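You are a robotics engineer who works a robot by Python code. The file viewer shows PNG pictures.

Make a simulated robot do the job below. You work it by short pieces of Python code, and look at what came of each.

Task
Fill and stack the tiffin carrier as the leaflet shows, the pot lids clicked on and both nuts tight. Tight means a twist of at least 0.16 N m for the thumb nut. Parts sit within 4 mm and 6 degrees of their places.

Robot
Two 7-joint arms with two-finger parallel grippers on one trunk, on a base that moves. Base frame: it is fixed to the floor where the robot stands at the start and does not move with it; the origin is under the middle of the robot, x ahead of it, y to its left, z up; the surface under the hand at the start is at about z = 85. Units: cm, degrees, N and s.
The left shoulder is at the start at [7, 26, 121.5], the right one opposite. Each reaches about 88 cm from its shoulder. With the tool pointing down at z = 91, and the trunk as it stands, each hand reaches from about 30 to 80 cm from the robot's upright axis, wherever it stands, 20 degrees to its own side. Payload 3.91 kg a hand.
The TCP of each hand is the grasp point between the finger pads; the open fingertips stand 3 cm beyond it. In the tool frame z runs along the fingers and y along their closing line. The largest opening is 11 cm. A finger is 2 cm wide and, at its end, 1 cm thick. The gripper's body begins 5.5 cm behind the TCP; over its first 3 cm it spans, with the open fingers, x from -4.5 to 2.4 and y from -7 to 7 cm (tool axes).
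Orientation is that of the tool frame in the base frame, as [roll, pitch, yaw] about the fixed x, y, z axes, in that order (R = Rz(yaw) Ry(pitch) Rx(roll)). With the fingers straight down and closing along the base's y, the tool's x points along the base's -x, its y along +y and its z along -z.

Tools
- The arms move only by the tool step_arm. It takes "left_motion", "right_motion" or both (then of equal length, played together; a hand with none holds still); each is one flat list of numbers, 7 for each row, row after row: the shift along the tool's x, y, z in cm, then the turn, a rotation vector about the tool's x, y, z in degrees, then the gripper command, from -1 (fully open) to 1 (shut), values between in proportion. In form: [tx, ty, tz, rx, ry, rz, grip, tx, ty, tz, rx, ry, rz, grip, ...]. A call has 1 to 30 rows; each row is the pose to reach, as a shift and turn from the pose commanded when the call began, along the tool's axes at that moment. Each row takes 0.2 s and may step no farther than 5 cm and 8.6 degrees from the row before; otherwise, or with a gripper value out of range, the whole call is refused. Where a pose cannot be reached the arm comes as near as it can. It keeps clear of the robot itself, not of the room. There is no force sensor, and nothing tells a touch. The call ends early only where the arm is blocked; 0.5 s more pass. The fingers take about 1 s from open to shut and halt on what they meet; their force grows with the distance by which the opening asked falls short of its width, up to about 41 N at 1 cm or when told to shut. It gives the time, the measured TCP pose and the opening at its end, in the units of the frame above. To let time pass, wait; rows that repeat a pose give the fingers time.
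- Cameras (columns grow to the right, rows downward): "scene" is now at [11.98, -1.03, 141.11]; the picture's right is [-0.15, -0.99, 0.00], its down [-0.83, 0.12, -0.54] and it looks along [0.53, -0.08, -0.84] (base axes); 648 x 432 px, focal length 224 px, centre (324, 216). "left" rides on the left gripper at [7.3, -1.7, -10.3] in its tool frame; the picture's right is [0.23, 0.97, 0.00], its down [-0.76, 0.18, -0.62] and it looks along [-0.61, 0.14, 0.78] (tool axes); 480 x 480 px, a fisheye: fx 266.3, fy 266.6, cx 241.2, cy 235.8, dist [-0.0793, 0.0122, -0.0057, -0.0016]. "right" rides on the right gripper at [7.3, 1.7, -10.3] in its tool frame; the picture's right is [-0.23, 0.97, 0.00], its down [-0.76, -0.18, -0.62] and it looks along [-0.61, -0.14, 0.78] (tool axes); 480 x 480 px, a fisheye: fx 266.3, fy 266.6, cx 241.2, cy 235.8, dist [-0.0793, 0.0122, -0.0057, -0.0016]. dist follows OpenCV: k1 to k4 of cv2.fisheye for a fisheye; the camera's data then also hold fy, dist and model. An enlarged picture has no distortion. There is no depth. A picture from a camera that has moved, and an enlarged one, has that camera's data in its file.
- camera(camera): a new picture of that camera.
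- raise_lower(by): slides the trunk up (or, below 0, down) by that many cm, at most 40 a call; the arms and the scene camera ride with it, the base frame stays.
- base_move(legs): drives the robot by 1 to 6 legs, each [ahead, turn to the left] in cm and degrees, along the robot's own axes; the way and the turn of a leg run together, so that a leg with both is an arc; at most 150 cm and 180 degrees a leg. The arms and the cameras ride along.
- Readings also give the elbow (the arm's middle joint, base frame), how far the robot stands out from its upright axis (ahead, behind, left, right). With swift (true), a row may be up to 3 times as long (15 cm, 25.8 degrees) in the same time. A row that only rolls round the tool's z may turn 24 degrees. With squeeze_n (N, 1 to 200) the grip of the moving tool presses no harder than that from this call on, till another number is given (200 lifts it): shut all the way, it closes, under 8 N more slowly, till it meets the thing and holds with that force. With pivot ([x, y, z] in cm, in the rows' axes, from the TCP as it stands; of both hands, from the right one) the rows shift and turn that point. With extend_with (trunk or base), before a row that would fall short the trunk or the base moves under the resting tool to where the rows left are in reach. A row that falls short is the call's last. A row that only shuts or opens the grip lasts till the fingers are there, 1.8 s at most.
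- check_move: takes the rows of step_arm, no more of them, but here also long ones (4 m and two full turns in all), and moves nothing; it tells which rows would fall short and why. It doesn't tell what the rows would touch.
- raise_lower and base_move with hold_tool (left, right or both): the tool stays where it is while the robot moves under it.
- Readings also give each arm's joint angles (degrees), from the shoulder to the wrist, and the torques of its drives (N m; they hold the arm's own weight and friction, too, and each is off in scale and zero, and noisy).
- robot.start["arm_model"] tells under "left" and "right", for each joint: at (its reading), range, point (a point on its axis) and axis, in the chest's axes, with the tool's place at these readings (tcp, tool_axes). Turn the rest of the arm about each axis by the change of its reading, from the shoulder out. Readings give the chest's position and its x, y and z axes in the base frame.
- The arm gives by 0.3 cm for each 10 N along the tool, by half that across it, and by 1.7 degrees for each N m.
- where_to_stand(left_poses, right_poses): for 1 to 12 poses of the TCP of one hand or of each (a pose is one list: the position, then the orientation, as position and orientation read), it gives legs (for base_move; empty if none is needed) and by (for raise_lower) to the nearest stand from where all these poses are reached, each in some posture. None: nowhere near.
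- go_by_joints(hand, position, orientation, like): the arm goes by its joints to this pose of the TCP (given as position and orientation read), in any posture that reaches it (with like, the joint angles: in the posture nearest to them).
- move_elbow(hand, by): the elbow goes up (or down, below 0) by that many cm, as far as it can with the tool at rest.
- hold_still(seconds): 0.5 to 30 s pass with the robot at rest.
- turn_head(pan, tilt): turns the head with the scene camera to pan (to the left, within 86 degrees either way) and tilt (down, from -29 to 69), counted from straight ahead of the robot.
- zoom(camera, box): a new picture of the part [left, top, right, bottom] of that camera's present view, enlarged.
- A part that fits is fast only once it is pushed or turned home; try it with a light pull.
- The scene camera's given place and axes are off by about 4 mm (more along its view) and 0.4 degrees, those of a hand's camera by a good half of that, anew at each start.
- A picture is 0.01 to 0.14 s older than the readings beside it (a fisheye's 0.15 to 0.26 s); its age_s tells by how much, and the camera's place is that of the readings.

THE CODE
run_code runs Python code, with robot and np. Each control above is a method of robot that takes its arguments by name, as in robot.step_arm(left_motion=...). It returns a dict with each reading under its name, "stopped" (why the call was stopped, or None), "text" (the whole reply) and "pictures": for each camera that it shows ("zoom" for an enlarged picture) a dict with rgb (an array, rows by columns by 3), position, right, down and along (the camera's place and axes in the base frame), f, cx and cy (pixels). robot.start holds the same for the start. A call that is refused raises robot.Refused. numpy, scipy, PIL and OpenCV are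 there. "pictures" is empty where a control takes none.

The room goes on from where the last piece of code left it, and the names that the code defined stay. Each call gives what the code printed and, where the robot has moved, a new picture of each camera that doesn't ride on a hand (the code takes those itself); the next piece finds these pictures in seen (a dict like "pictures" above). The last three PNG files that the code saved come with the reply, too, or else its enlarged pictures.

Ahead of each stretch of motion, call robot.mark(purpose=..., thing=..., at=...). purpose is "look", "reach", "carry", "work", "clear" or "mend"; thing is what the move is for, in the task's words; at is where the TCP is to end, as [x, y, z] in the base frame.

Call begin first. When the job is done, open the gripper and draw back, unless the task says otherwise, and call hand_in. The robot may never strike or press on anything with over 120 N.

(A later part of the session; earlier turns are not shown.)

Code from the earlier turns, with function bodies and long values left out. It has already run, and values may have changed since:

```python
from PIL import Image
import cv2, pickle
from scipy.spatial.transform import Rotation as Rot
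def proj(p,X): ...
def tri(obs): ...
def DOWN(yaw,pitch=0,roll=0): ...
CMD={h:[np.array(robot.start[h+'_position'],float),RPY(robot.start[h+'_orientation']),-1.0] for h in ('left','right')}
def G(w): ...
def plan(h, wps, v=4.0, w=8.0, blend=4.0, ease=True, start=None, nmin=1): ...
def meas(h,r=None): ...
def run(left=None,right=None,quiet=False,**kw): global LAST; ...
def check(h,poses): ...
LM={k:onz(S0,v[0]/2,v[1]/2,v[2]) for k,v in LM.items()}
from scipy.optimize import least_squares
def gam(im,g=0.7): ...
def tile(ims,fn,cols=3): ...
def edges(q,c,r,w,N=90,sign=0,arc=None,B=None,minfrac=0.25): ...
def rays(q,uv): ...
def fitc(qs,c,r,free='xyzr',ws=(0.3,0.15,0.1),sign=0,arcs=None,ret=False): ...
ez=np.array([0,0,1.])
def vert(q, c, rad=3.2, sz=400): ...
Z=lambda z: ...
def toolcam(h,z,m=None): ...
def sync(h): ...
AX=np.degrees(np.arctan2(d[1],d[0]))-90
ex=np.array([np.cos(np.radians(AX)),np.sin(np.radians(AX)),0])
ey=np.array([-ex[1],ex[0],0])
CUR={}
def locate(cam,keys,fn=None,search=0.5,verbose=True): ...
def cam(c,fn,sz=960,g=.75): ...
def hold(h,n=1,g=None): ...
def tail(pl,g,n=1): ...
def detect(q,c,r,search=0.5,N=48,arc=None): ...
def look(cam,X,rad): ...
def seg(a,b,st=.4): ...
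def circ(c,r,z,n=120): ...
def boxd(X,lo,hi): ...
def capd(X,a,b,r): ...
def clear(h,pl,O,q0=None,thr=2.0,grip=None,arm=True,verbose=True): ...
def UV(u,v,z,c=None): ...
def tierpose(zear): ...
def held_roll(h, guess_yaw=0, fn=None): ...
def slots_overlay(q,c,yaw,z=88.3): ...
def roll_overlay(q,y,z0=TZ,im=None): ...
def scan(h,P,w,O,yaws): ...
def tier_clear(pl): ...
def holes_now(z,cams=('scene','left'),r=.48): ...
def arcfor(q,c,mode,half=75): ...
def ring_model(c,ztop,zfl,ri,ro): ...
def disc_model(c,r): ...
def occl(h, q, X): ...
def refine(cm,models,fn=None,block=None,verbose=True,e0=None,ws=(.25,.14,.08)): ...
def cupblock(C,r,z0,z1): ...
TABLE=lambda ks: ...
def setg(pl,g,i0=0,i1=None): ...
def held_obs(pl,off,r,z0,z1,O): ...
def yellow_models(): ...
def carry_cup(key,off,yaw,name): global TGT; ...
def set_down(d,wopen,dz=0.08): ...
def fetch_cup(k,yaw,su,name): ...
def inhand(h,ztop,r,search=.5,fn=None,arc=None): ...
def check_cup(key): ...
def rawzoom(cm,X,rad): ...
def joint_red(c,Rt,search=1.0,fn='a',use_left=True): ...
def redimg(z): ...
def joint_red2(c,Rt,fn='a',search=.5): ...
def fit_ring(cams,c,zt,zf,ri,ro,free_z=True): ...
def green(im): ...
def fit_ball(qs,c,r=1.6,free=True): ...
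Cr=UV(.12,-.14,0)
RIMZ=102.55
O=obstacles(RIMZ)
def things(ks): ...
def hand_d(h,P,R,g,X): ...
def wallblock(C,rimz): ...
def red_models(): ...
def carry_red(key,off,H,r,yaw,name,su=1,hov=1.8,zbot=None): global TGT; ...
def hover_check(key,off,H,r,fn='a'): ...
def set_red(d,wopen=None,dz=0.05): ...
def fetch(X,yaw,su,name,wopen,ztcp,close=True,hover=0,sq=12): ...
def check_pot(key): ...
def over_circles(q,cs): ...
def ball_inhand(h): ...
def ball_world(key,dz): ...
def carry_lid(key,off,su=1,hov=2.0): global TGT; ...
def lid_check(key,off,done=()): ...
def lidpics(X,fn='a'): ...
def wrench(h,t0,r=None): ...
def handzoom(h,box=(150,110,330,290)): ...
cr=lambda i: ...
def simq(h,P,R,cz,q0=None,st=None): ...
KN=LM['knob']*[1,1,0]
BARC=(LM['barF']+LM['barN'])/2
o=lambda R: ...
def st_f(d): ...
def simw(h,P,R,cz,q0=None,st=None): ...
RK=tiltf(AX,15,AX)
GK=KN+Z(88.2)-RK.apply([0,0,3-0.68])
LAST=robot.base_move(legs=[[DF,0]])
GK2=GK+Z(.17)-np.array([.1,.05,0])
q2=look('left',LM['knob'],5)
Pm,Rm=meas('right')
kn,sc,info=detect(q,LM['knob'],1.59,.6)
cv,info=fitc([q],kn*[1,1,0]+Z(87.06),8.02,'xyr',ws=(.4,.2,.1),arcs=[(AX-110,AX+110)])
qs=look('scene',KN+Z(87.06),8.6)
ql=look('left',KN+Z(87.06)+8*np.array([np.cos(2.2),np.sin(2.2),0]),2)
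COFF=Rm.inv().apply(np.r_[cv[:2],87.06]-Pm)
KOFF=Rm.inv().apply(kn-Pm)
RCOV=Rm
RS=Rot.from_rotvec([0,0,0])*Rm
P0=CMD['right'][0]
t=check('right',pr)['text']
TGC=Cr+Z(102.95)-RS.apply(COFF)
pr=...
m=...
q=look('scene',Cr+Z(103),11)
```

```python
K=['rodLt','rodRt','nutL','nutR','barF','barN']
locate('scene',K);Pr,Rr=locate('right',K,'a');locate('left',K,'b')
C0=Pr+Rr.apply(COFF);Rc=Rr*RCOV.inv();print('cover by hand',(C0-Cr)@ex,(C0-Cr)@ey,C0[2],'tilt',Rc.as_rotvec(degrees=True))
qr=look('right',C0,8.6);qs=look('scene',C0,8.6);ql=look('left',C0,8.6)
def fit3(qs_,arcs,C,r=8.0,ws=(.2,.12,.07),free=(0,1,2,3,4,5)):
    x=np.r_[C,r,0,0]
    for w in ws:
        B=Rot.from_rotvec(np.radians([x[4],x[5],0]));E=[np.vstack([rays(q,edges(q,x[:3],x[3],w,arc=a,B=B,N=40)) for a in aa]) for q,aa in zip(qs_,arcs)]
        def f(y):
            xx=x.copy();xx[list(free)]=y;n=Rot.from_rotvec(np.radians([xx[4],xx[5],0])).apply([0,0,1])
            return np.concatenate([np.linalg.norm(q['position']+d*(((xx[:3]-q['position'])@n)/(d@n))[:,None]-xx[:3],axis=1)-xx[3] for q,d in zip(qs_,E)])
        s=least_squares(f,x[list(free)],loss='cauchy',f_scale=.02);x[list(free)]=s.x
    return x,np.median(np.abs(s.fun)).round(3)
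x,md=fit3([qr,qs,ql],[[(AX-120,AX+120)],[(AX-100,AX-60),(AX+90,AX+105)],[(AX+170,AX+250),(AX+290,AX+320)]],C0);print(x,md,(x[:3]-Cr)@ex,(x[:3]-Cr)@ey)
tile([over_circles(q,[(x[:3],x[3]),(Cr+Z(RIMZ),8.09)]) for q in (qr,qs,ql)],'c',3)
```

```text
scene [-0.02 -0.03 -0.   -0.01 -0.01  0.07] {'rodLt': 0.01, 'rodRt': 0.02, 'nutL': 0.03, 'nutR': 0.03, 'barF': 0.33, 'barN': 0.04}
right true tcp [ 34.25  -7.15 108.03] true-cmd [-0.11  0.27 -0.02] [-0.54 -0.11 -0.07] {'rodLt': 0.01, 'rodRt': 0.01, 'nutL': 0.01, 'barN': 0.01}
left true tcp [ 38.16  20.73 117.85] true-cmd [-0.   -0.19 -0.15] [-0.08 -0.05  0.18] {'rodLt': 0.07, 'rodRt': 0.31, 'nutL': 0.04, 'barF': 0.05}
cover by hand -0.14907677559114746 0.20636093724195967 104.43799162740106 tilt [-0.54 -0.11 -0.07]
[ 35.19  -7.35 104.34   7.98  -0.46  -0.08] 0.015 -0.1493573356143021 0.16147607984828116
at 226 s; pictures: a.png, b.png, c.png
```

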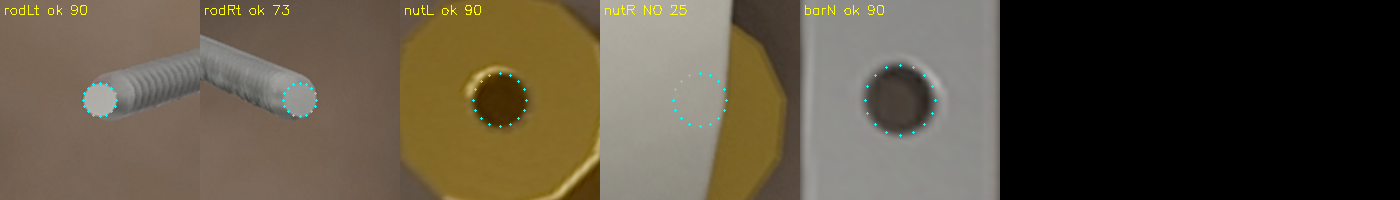

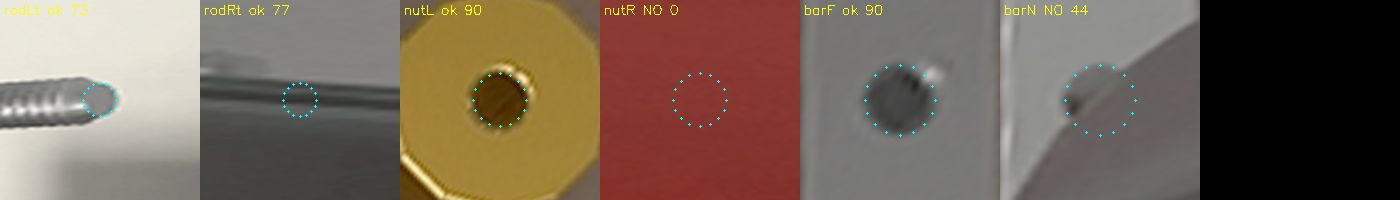

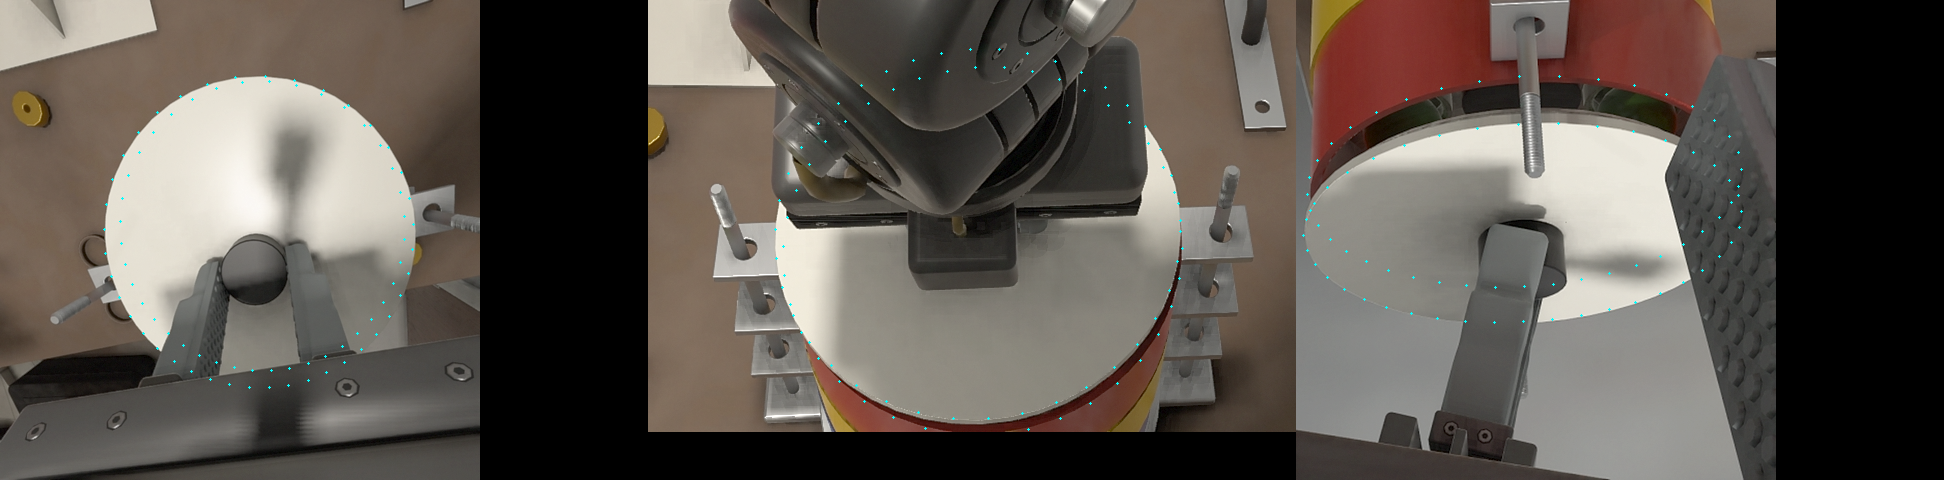

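```python
Pc,Rc_=CMD['right'][0].copy(),CMD['right'][1];T0=np.array(LAST['right_joint torques'])
R1=Rot.from_rotvec(np.radians([.45,.1,0]))*Rc_;P1=Pc+Rc_.apply(COFF)-R1.apply(COFF)+.15*ex-.18*ey
pr=tail(plan('right',[(P1-Z(.25),R1,None,.5),(P1-Z(1.5),None,None,.35)],blend=0,ease=False),1.0)
run(right=pr)
for k in CUR: CUR[k]=None
locate('scene',['rodLt','rodRt','nutL','nutR','barN']);Pr,Rr=locate('right',K);locate('left',['rodLt','nutL','barF'])
C0=Pr+Rr.apply(COFF);print('cover by hand',(C0-Cr)@ex,(C0-Cr)@ey,C0[2])
qr=look('right',C0,8.6);qs=look('scene',C0,8.6);ql=look('left',C0,8.6)
x,md=fit3([qr,qs,ql],[[(AX-120,AX+120)],[(AX-100,AX-60),(AX+90,AX+105)],[(AX+170,AX+250),(AX+290,AX+320)]],C0,r=7.98);print(x,md,(x[:3]-Cr)@ex,(x[:3]-Cr)@ey)
tile([gam(q['rgb']) for q in (qr,qs,ql)],'c',3)
```

```text
t=227.3 right pos [ 34.41  -7.52 106.66] ori [179.6, -14.8, -11.1] open 3.13 err [-0.07  0.13  0.11] [-0.41  0.1  -0.2 ] J [111.9, -11.0, -107.2, 126.7, -71.2, -4.9, 46.3] 
scene [-0.   -0.01 -0.01  0.    0.    0.  ] {'rodLt': 0.0, 'rodRt': 0.01, 'nutL': 0.0, 'nutR': 0.0, 'barN': 0.01}
right true tcp [ 34.5   -7.4  106.75] true-cmd [0.02 0.25 0.2 ] [-0.43  0.17 -0.1 ] {'rodLt': 0.01, 'rodRt': 0.01, 'nutL': 0.01, 'barN': 0.0}
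left true tcp [ 38.05  20.95 118.19] true-cmd [-0.11  0.02  0.19] [0.   0.   0.16] {'rodLt': 0.02, 'nutL': 0.01, 'barF': 0.01}
cover by hand 0.1128482255244743 0.042053666956374254 103.1454343654212
[ 35.34  -7.65 103.25   7.95   0.6    0.7 ] 0.012 0.059544695751126524 -0.095772523043482
at 227 s; pictures: scene, c.png
```

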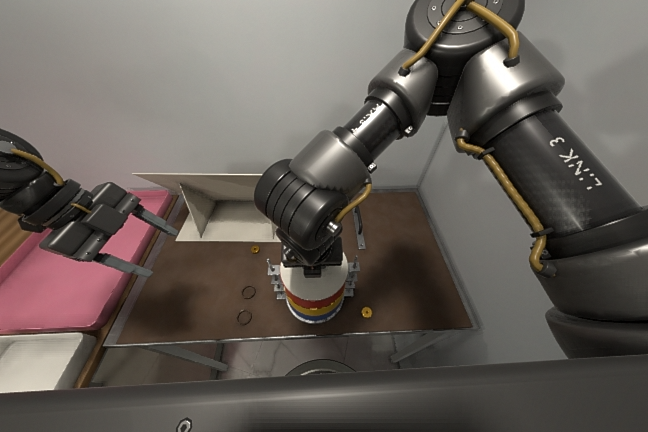

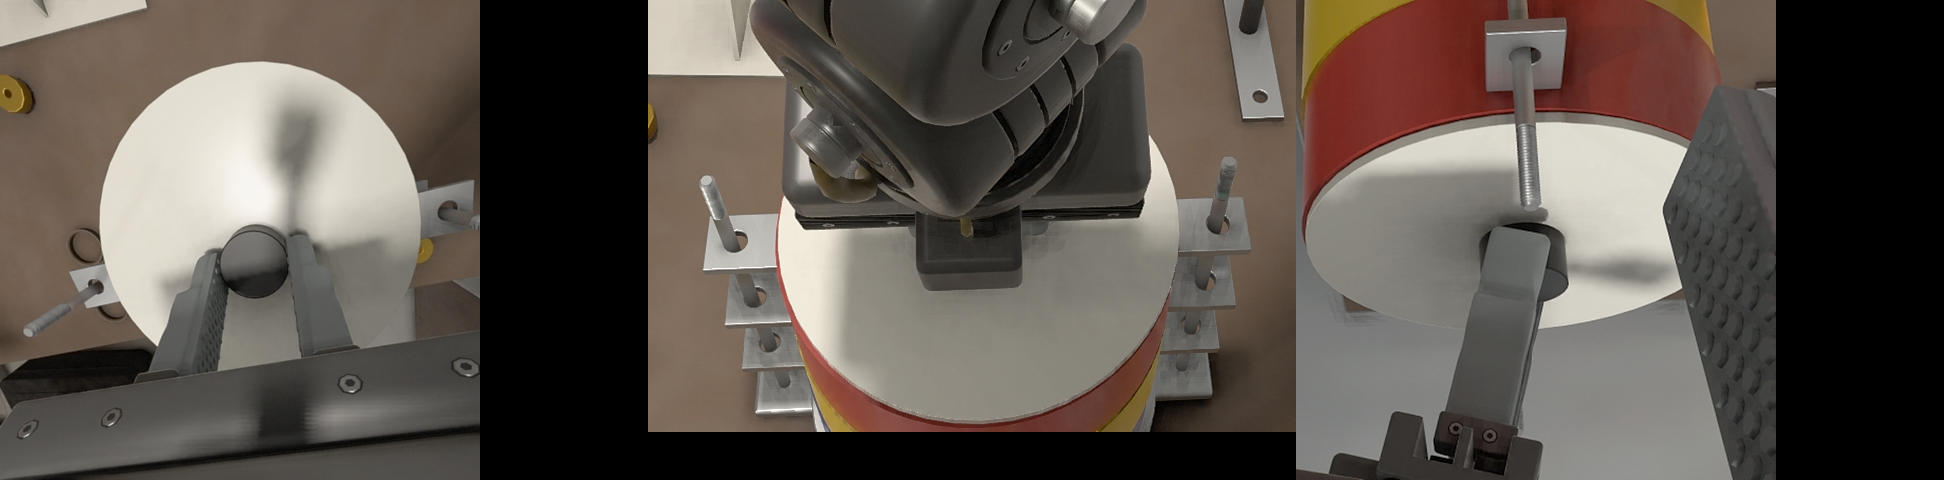

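```python
ims=[]
for cm,a in (('left',AX+75),('left',AX+130),('scene',AX+180),('scene',AX+230)):
    Xe=Cr+Z(102.55)+8.05*np.array([np.cos(np.radians(a)),np.sin(np.radians(a)),0]);ims.append(vert(look(cm,Xe,1.8),Xe,rad=1.6,sz=420))
tile(ims,'a',4);print(wrench('right',T0))
```

```text
(array([-1.4, -1.3, -1. ]), array([-0.92,  0.63, -0.26,  0.83,  0.21,  0.05,  0.01]))
at 227 s; pictures: a.png
```

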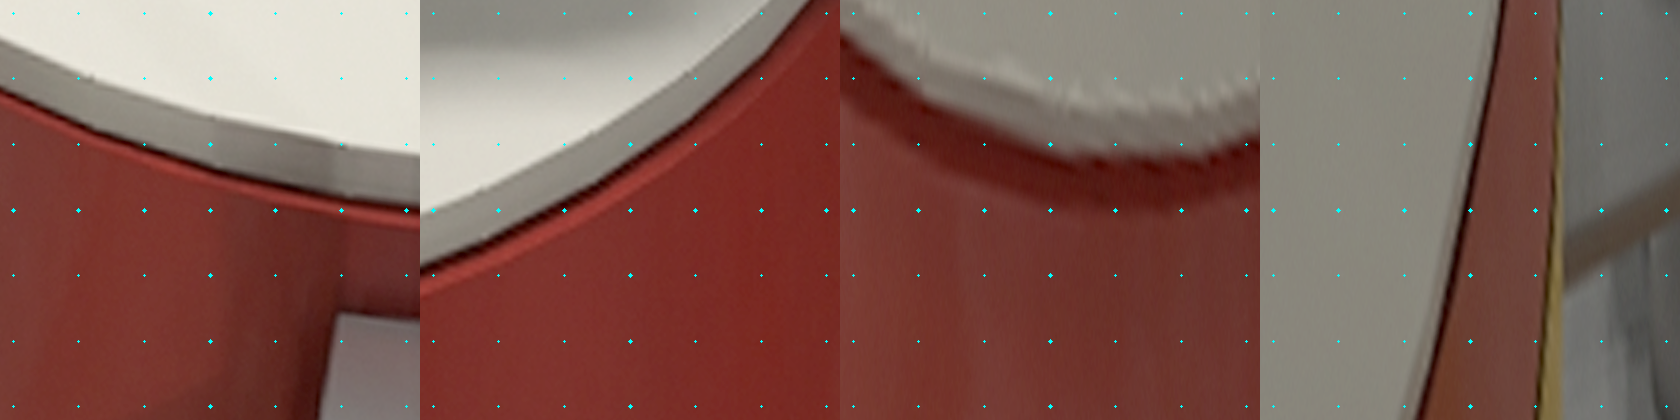

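```python
bu=(LM['barF']-LM['barN'])*[1,1,0];print(np.linalg.norm(bu),np.degrees(np.arctan2(bu[1],bu[0])));bu/=np.linalg.norm(bu);bv=np.cross(ez,bu)
def plane(q,c,e1,e2,r1,r2,ppc=50,grid=1):
    g1=(np.arange(int(2*r1*ppc))+.5)/ppc-r1;g2=(np.arange(int(2*r2*ppc))+.5)/ppc-r2
    X=np.asarray(c)+g1[None,:,None]*e1-g2[:,None,None]*e2
    uv=(proj(q,X)-.5).astype(np.float32);im=gam(cv2.remap(q['rgb'],uv[...,0],uv[...,1],cv2.INTER_CUBIC),.6)
    for t in np.arange(-np.floor(r1/grid),np.floor(r1/grid)+1)*grid:
        for s in np.arange(-np.floor(r2/grid),np.floor(r2/grid)+1)*grid: cv2.circle(im,(int((t+r1)*ppc),int((s+r2)*ppc)),2 if s==0 or t==0 else 1,(0,255,255),-1)
    return im
Xb=BARC*[1,1,0]+Z(89)
ims=[plane(look(cm,Xb,8),Xb,bu,ez,11,4) for cm in ('left','scene')]+[plane(look('scene',Xb,11),BARC*[1,1,0]+Z(90),bu,bv,11,4)]
tile(ims,'a',1)
```

```text
19.557042381766458 -10.852353093701844
at 227 s; pictures: a.png
```

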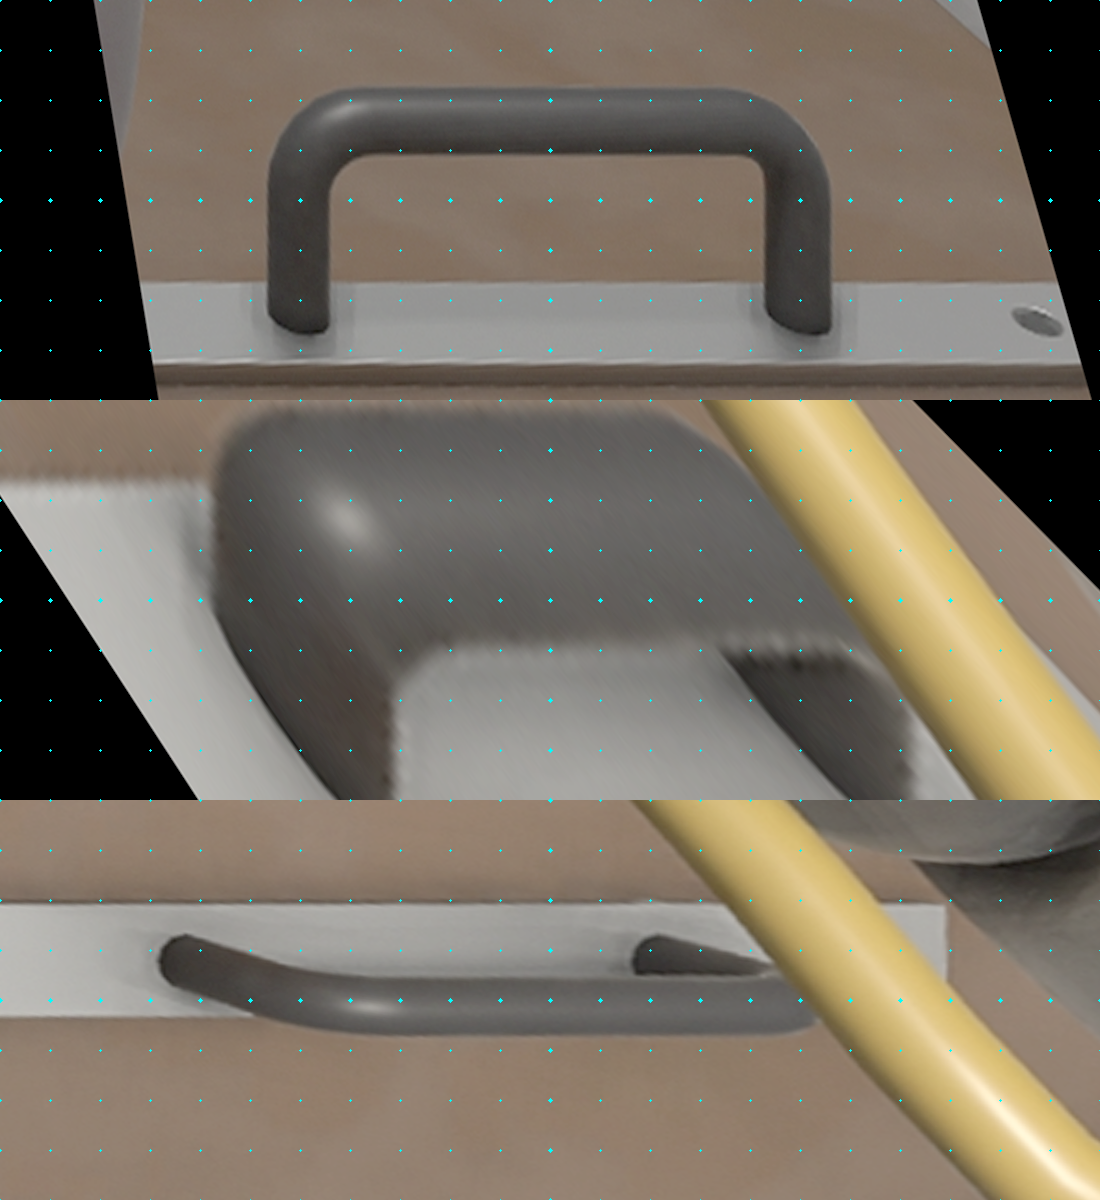

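```python
robot.mark(purpose='carry',thing='cover',at=(CMD['right'][0]-Z(.3)).round(1).tolist())
P1=CMD['right'][0]-Z(.3)
run(right=tail(tail(plan('right',[(P1,None,None,.3)],ease=False),1.0),G(4.6)))
GB=BARC*[1,1,0]+Z(91.8);RB=DOWN(AX)
robot.mark(purpose='reach',thing='handle bar',at=GB.round(1).tolist())
O['cover']=(np.vstack([circ(Cr,r,102.95) for r in (8,6,4)]),.05)
pr=plan('right',[(P1+Z(4.5),None,None,2.5),(UV(13,-6,110.5),None,None),(GB+Z(9),RB,None),(GB,None,None,2.2)],blend=[2.2,5,4])
pr=setg(pr,G(3.6),6)
clear('right',pr,O,thr=3);t=check('right',pr)['text'];print(t);assert 'every row' in t
run(right=pr)
for k in CUR: CUR[k]=None
locate('scene',['rodLt','rodRt','nutL','nutR','barN']);locate('left',['rodLt','rodRt','nutL']);
qs=look('scene',Cr+Z(103),9);ql=look('left',Cr+Z(103),9)
x,md=fit3([qs,ql],[[(AX-100,AX+100)],[(AX+170,AX+320)]],Cr+Z(102.95),r=7.98);print('cover',x,md,(x[:3]-Cr)@ex,(x[:3]-Cr)@ey)
q=look('scene',Cr+Z(104.75),2.6);kn,sc,info=detect(q,Cr+Z(104.75),1.59,.5);print(fitc([q,look('left',kn,2.6)],kn,1.59,'xyz',ws=(.15,.08)))
tile([gam(qs['rgb']),gam(ql['rgb'])],'b',2);cam('right','a')
Pr,Rr=locate('right',['barF','barN','nutL'])
```

```text
t=228.4 right pos [ 34.48  -7.46 106.15] ori [179.6, -14.8, -11.0] open 4.62 err [-0.    0.19 -0.1 ] [-0.41  0.1  -0.1 ] J [111.9, -11.5, -108.3, 126.5, -70.2, -5.6, 46.3] 
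right 15 rows; ikerr 0.0 wall 13.3 q [91, 7, -128, 64, -56, 17, -28] {'cover-tip': (1.5, 0)}
every row is in reach
t=231.8 right pos [ 57.03 -28.02  91.76] ori [179.5, -0.2, -11.0] open 3.6 err [ 0.01 -0.1  -0.04] [-0.53 -0.1  -0.16] J [91.0, 7.2, -126.9, 63.7, -56.8, 16.0, -28.3] 
scene [-0.01 -0.   -0.   -0.    0.01  0.01] {'rodLt': 0.0, 'rodRt': 0.01, 'nutL': 0.01, 'nutR': 0.0, 'barN': 0.01}
left true tcp [ 38.14  20.87 118.  ] true-cmd [-0.02 -0.06  0.  ] [-0.1  -0.02  0.15] {'rodLt': 0.01, 'rodRt': 0.0, 'nutL': 0.0}
cover [ 35.34  -7.65 103.02   7.99  -0.06  -0.09] 0.014 0.05851457401201054 -0.0952425239746128
(array([ 35.35,  -7.65, 104.78,   1.59]), (150, 0.008))
right true tcp [ 57.07 -27.78  91.49] true-cmd [ 0.05  0.15 -0.31] [-0.4  -0.03 -0.48] {'barF': 0.03, 'barN': 0.03}
at 232 s; pictures: scene, b.png, a.png
```

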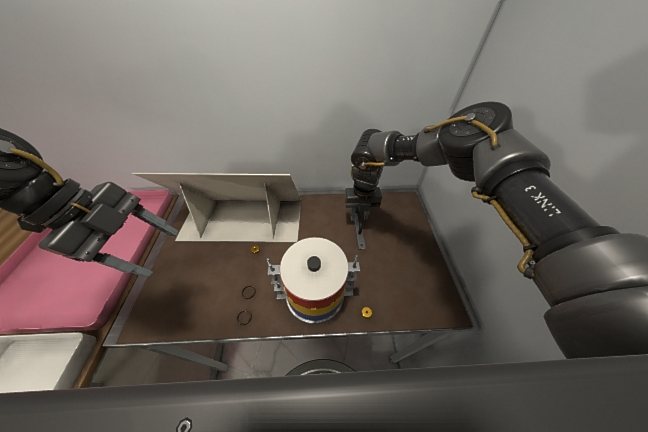

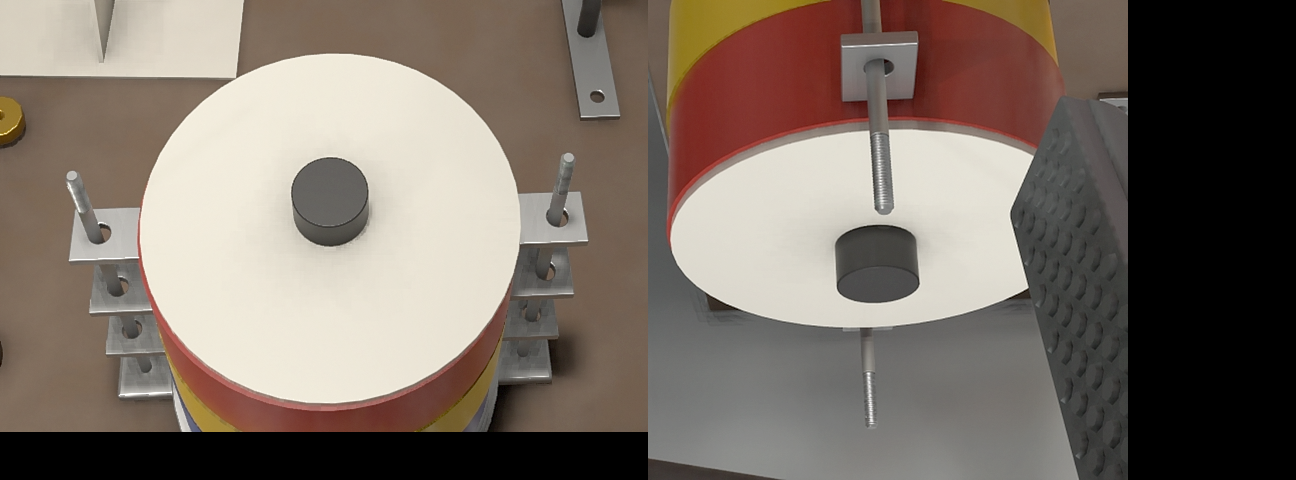

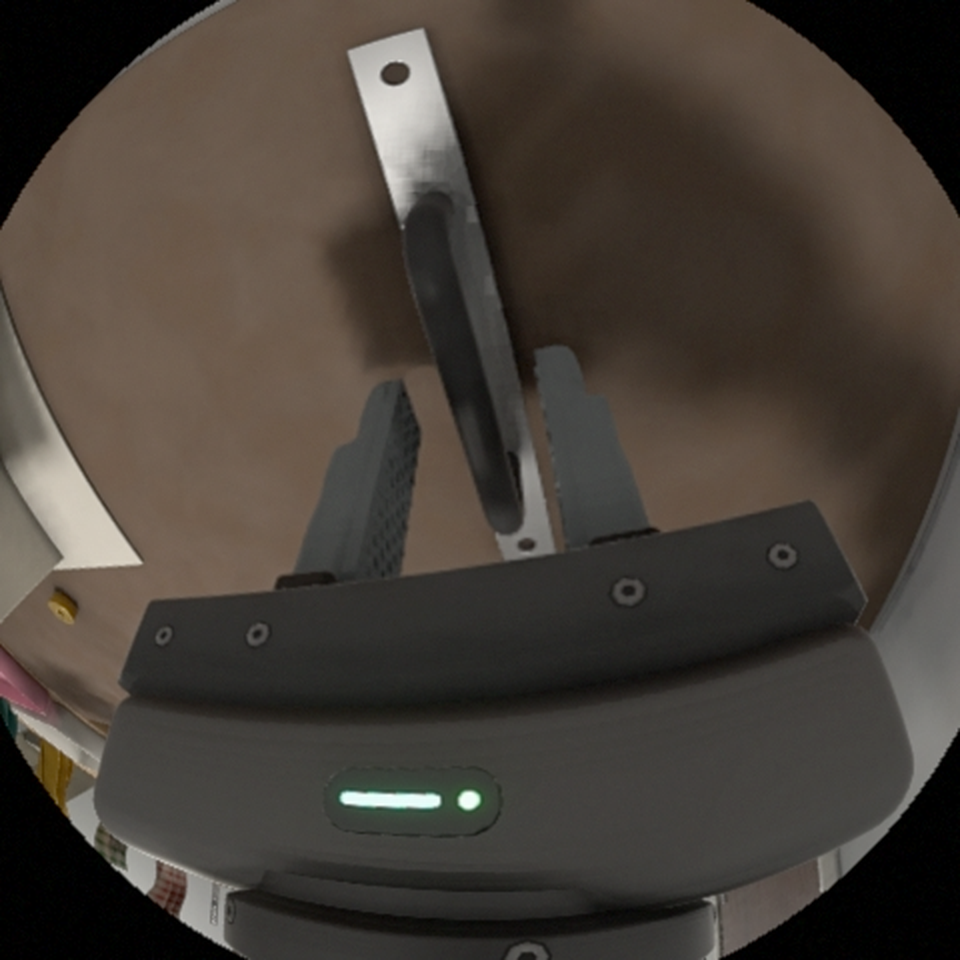

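```python
LM['knob']=np.array([35.35,-7.65,104.78])
run(right=hold('right',1,1.0),squeeze_n=40)
for k in CUR: CUR[k]=None
locate('scene',['rodLt','rodRt','nutL','nutR','knob']);locate('left',['rodLt','rodRt','nutL','knob'])
Pm,Rm=meas('right')
def tool_hole(h,X,r=.42,search=.5):
    b=robot.camera(camera=h)['pictures'][h];t=toolcam(h,b);pts=proj(t,circ(X,r+search+.4,X[2],16));lo=pts.min(0)-3;hi=pts.max(0)+3
    z=toolcam(h,robot.zoom(camera=h,box=[int(max(lo[0],0)),int(max(lo[1],0)),int(min(hi[0],480)),int(min(hi[1],480))])['pictures']['zoom'])
    x,sc,info=detect(z,X,r,search);return x,info,over_circles(z,[(x,r)])
ims=[];HB={}
for k in ('barF','barN'):
    X=Rm.inv().apply(LM[k]-Pm);x,info,im=tool_hole('right',X);HB[k]=x;ims.append(im);print(k,X,x,info)
print(np.linalg.norm(HB['barF']-HB['barN']));tile(ims,'a',2)
q=look('scene',LM['barN'],1.6);print(detect(q,LM['barN'],.42,.4))
```

```text
t=232.6 right pos [ 57.   -27.97  91.81] ori [179.5, -0.2, -10.9] open 1.12 err [-0.02 -0.05  0.01] [-0.53 -0.1  -0.06] J [91.0, 7.1, -126.9, 63.9, -56.9, 15.9, -28.2] 
scene [-0.02 -0.    0.03 -0.02  0.02  0.  ] {'rodLt': 0.0, 'rodRt': 0.01, 'nutL': 0.01, 'nutR': 0.04, 'knob': 0.01}
left true tcp [ 38.11  20.87 118.  ] true-cmd [-0.05 -0.05 -0.  ] [-0.11 -0.    0.17] {'rodLt': 0.01, 'rodRt': 0.01, 'nutL': 0.0, 'knob': 0.0}
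barF [ 9.77 -0.1   5.32] [ 9.91 -0.05  5.32] (90, 0.016)
barN [-9.78 -0.09  5.25] [-9.34 -0.1   5.25] (37, 0.014)
19.24768715417121
(array([ 47.41, -26.11,  86.52]), 1.42, (90, 0.007))
at 233 s; pictures: scene, a.png
```

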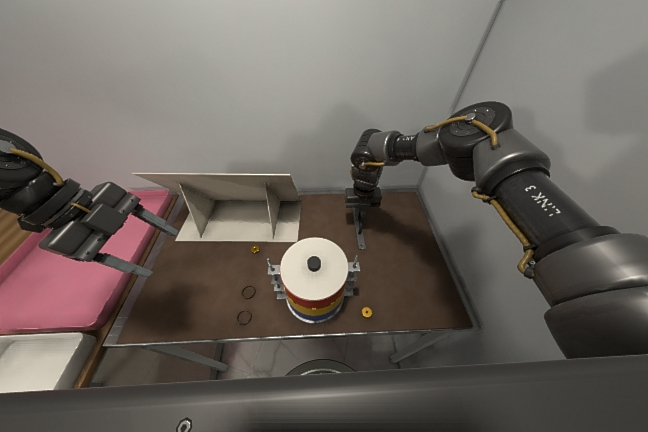

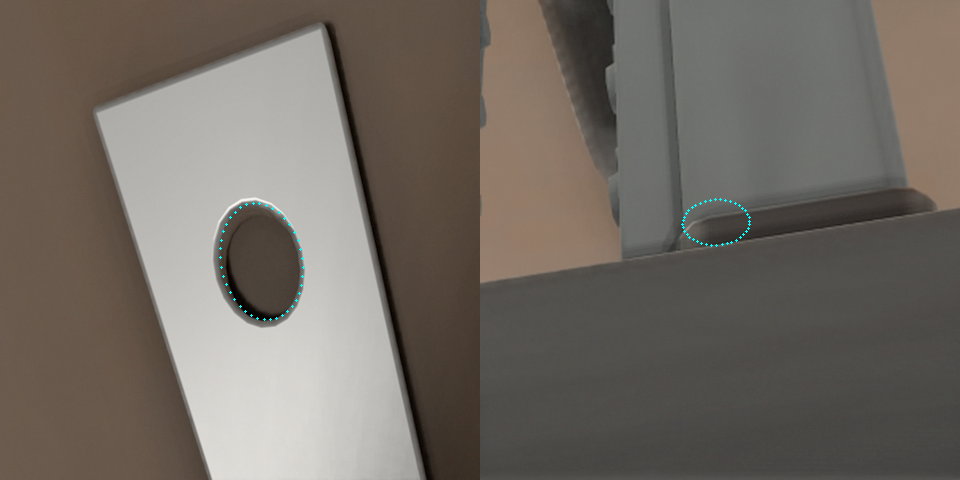

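```python
HF=np.array([9.87,-0.06,5.30]);HN=np.array([-9.69,-0.07,5.24]);HC=(HF+HN)/2
RBm=Rm;RBt=Rot.from_euler('z',-90,degrees=True)*Rm
RBc=Rot.from_rotvec(np.radians([.45,.05,0.1]))*RBt
RM=(LM['rodLt']+LM['rodRt'])/2
TB=RM*[1,1,0]+Z(108.45)-RBt.apply(HC)-np.array([0,.15,0]);print(TB,TB+RBt.apply(HF),TB+RBt.apply(HN))
robot.mark(purpose='carry',thing='handle bar',at=(TB-Z(3.15)).round(1).tolist())
P0=CMD['right'][0]
pr=plan('right',[(P0+Z(6),None,None,2.5),(UV(19,-9,113),DOWN(AX-50),None),(TB+Z(2.2)+3*ex,RBc,None),(TB+Z(1.6),None,None,2.5),(TB,None,None,1.2)],v=3.6,w=7.5,blend=[3,5,2,1.2])
O['knob']=(circ(LM['knob'],1.5,104.7),.1)
BARP=np.array([[x,y,5.78] for x in np.linspace(-11,11,45) for y in (-1.25,0,1.15)])
def barclear(pl):
    out={}
    for i,(P_,R_,g) in enumerate(pl):
        B=P_+R_.apply(BARP)
        for n,(Xo,rr) in O.items():
            d=np.linalg.norm(B[:,None]-Xo[None],axis=2).min()-rr
            if d<out.get(n,(5,))[0]: out[n]=(round(float(d),1),i)
    return out
print(barclear(pr),barclear(pr[:-3]));clear('right',pr,O,thr=4,grip=G(1.1));t=check('right',pr)['text'];print(t)
assert 'every row' in t and min(v[0] for v in barclear(pr[:-3]).values())>1
run(right=pr)
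for k in CUR: CUR[k]=None
cam('right','a');q=look('scene',RM,12);Image.fromarray(gam(q['rgb'])).resize((1296,864),Image.LANCZOS).save('b.png');q=look('left',RM,12);Image.fromarray(gam(q['rgb'])).resize((864,864),Image.LANCZOS).save('c.png')
```

```text
[ 35.21  -7.42 113.72] [ 33.36 -17.13 108.45] [ 37.07   2.07 108.45]
{'tier': (4.1, 7), 'cover': (3.8, 7), 'rodL': (0.5, 17), 'rodR': (0.4, 17), 'knob': (3.1, 17)} {'tier': (4.1, 7), 'cover': (3.8, 7), 'rodL': (3.0, 14), 'rodR': (3.1, 14)}
right 18 rows; ikerr 0.0 wall 14.2 q [107, -1, -88, 118, -83, 16, 120] {}
every row is in reach
t=236.7 right pos [ 35.24  -6.99 113.63] ori [179.6, -0.4, -100.9] open 1.11 err [ 0.03  0.43 -0.09] [-0.67 -0.11 -0.1 ] J [115.6, -2.0, -98.5, 117.6, -69.6, 18.9, 121.4]
at 237 s; pictures: scene, a.png, b.png, c.png
```

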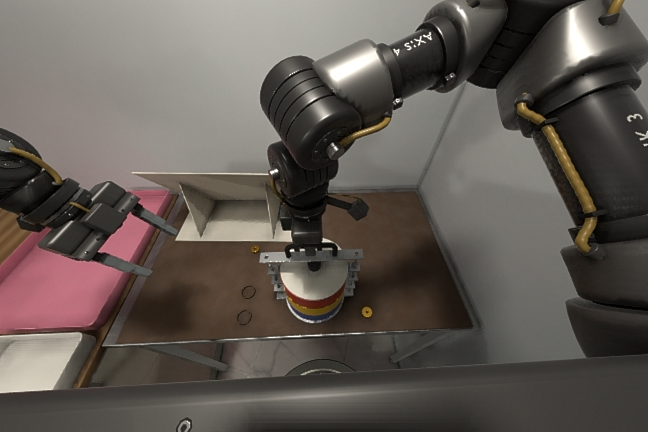

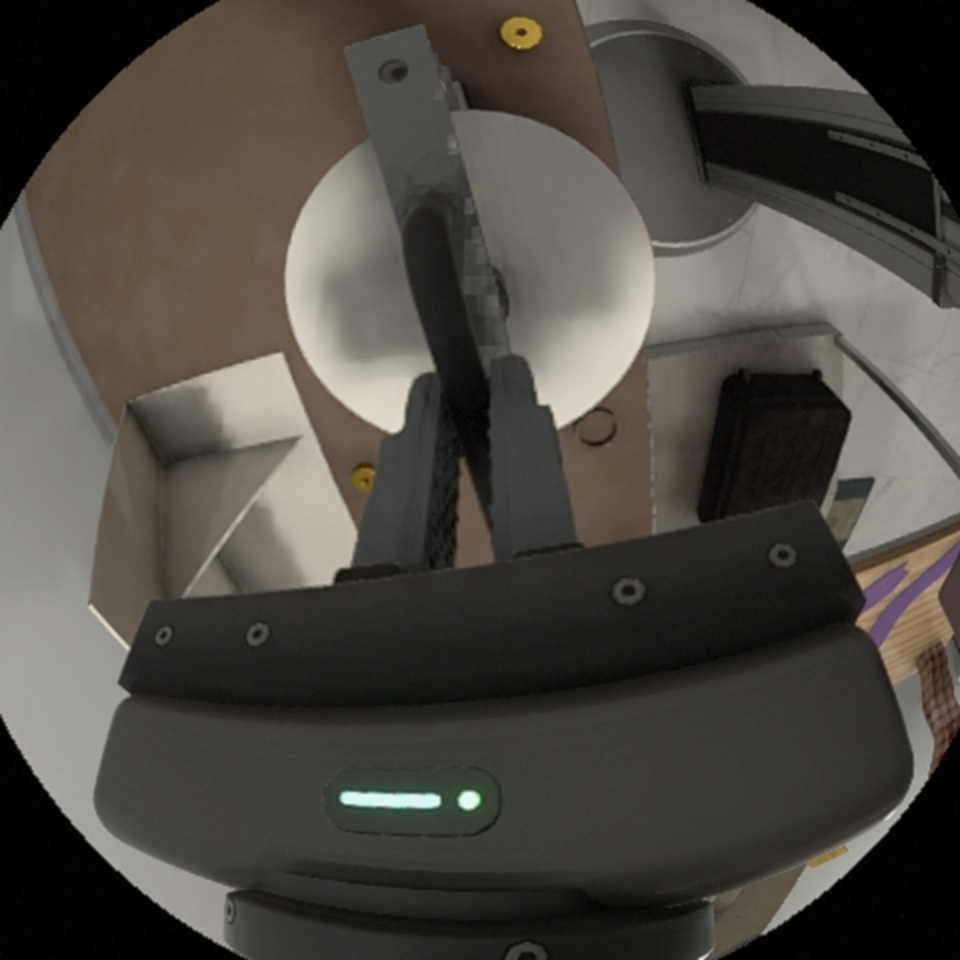

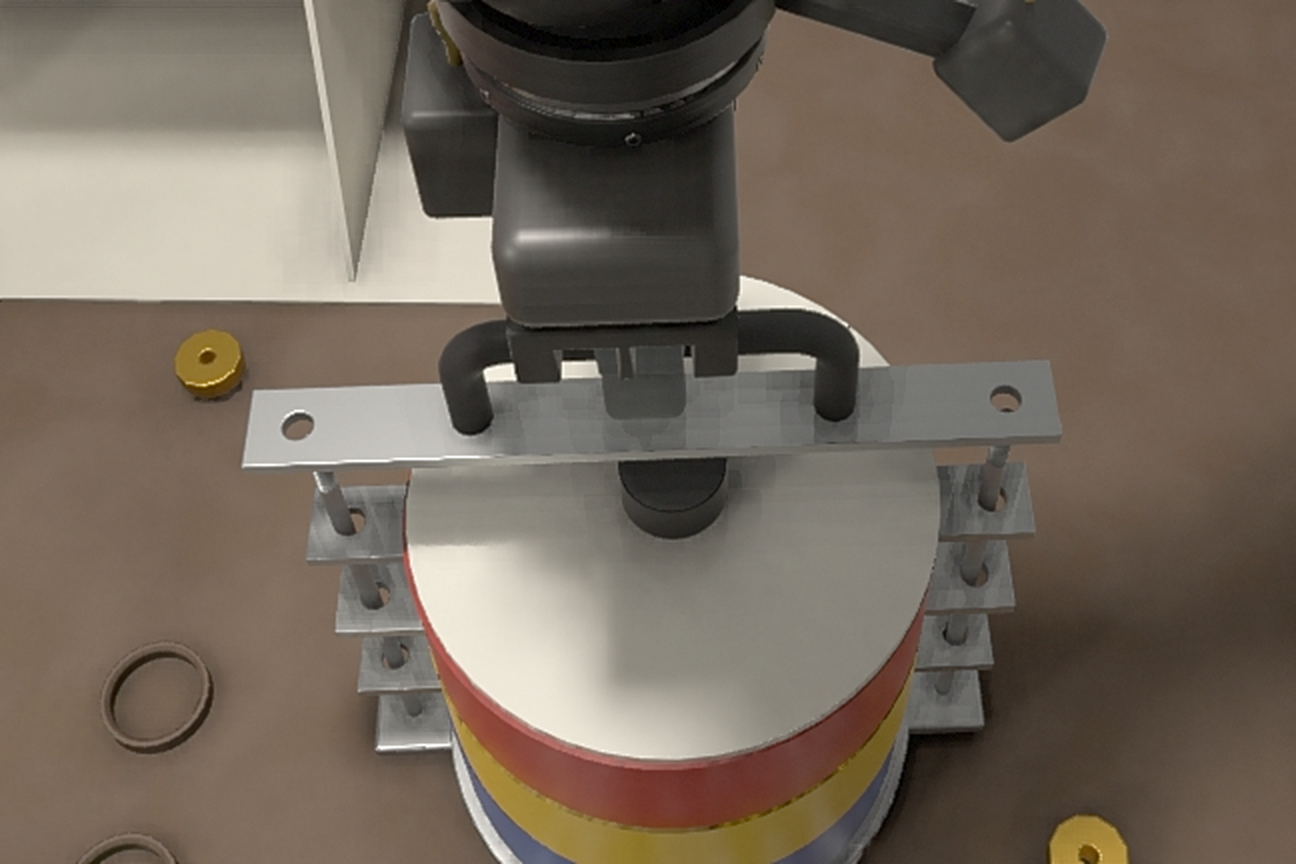

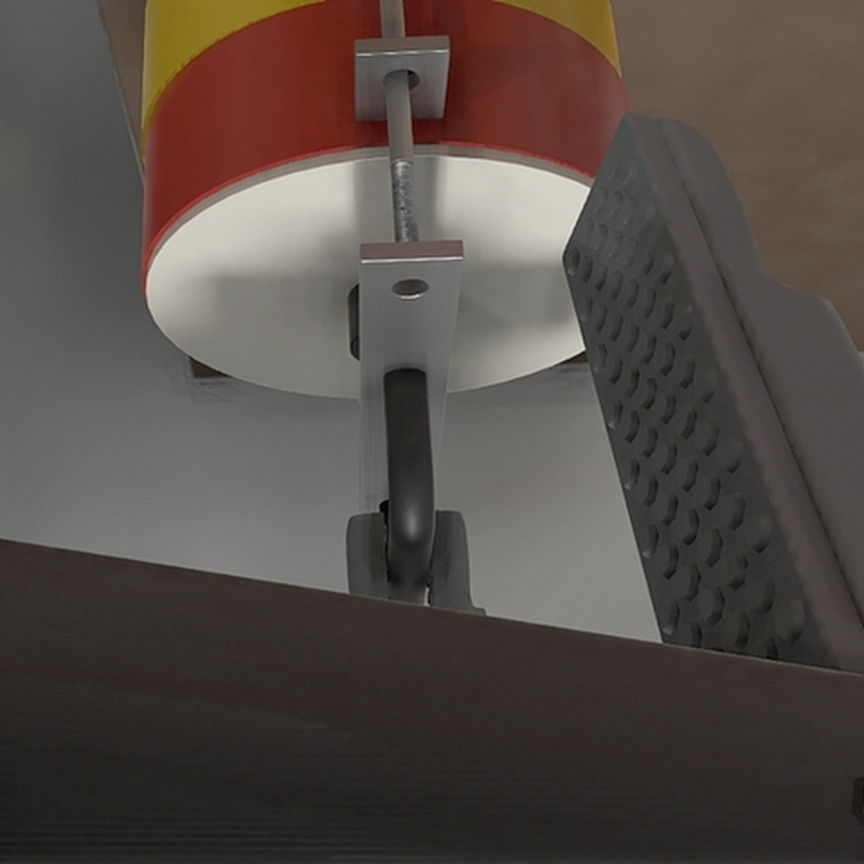

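```python
COV=np.array([35.345,-7.65,103.0])
def cov_model(): return (COV,8.3,[(COV,7.98,'far')])
def bar_meas(fn='a'):
    for k in CUR: CUR[k]=None
    locate('scene',['nutL','nutR']);locate('left',['nutL']);locate('right',['nutR'])
    Pm,Rm=meas('right');out={};ims=[]
    for nm,H,cm,rod in (('L',HN,'left','rodLt'),('R',HF,'right','rodRt')):
        X=Pm+Rm.apply(H);obs=[]
        for c_ in ('scene',cm):
            q=look(c_,X,1.7);x,sc,info=detect(q,X,.44,.45);obs.append((q,*proj(q,x)))
            im=over_circles(q,[(x,.44),(LM[rod],.2)]+[(LM[rod]-Z(z),.29) for z in (2.2,4.0)]);ims.append(cv2.resize(im,(480*im.shape[1]//im.shape[0],480)));print(nm,c_,info,'at read z: u,v',np.round([(x-LM[rod])@ex,(x-LM[rod])@ey],2))
        Xs,res=tri(obs);d=Xs-LM[rod];out[nm]=Xs;print(nm,'hole-rod u,v,z',np.round([d@ex,d@ey,d[2]],2),res.round(3),'by reading',np.round([(X-LM[rod])@ex,(X-LM[rod])@ey,(X-LM[rod])[2]],2))
    print('spacing',np.linalg.norm(out['L']-out['R']));tile(ims,fn,2);return out
hb=bar_meas()
```

```text
scene [-0.   -0.   -0.   -0.    0.01 -0.  ] {'nutL': 0.0, 'nutR': 0.0}
left true tcp [ 38.11  20.89 117.93] true-cmd [-0.05 -0.03 -0.07] [-0.11 -0.04  0.13] {'nutL': 0.0}
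right true tcp [ 35.19  -7.14 113.46] true-cmd [-0.02  0.28 -0.26] [-0.73 -0.   -0.18] {'nutR': 0.01}
L scene (90, 0.006) at read z: u,v [-0.17  0.14]
L left (90, 0.012) at read z: u,v [-0.08  0.45]
L hole-rod u,v,z [-0.07  0.17  0.92] [0.01 0.01] by reading [0.01 0.26 1.07]
R scene (90, 0.011) at read z: u,v [-0.15  0.21]
R right (60, 0.014) at read z: u,v [-0.08  0.09]
R hole-rod u,v,z [-0.06  0.12  0.98] [0.06 0.06] by reading [-0.05  0.27  1.15]
spacing 19.626888387057953
at 237 s; pictures: a.png
```

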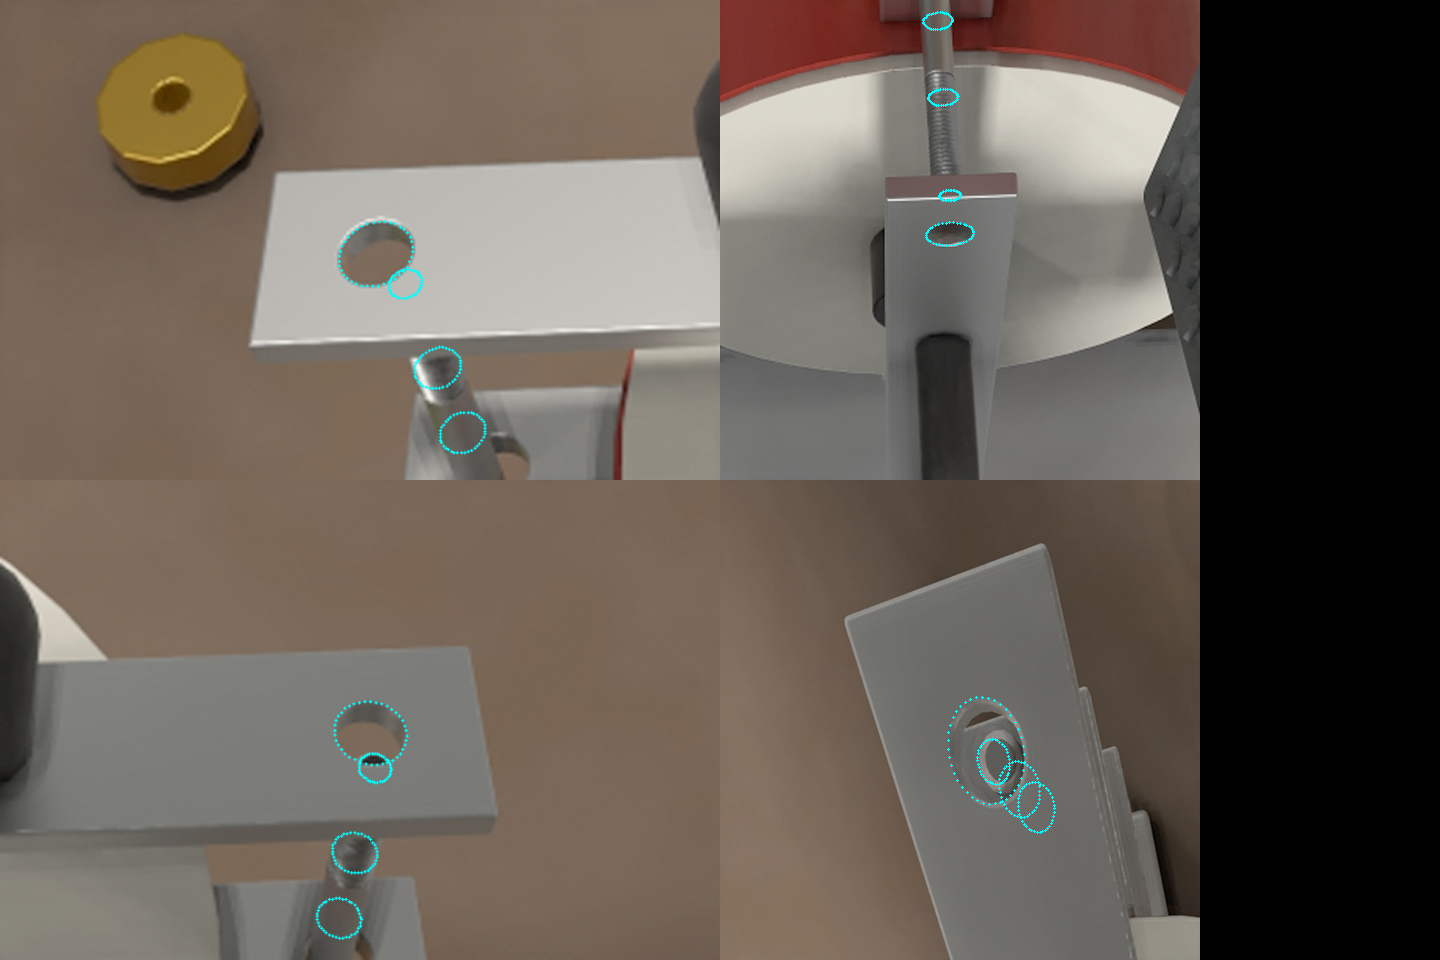

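```python
P1=CMD['right'][0]+.06*ex-.16*ey;T0=np.array(LAST['right_joint torques'])
run(right=plan('right',[(P1-Z(.1),None,None,.25),(P1-Z(1.15),None,None,.35)],blend=0,ease=False));print(wrench('right',T0))
hb=bar_meas()
```

```text
t=237.9 right pos [ 35.31  -7.49 112.41] ori [179.6, -0.4, -100.9] open 1.11 err [ 0.07  0.1  -0.16] [-0.67 -0.11 -0.1 ] J [114.3, -2.0, -99.5, 117.9, -69.5, 17.3, 121.3] 
(array([-1.5,  1.1, -2.1]), array([-0.42, -1.53, -0.32,  0.6 ,  0.07, -0.08,  0.  ]))
scene [-0.01 -0.    0.   -0.    0.01  0.  ] {'nutL': 0.0, 'nutR': 0.01}
left true tcp [ 38.14  20.86 117.92] true-cmd [-0.02 -0.06 -0.08] [-0.09 -0.03  0.13] {'nutL': 0.0}
right true tcp [ 35.23  -7.24 112.5 ] true-cmd [-0.01  0.34 -0.07] [-0.7   0.02 -0.16] {'nutR': 0.0}
L scene (90, 0.007) at read z: u,v [-0.01 -0.1 ]
L left (90, 0.014) at read z: u,v [0.01 0.01]
L hole-rod u,v,z [ 0.02 -0.08 -0.2 ] [0. 0.] by reading [ 0.18 -0.22 -0.15]
R scene (90, 0.006) at read z: u,v [ 0.   -0.06]
R right (69, 0.013) at read z: u,v [-0.   -0.04]
R hole-rod u,v,z [-0.01 -0.05 -0.05] [0.01 0.01] by reading [ 0.12 -0.21 -0.07]
spacing 19.538037805511397
at 238 s; pictures: scene, a.png
```

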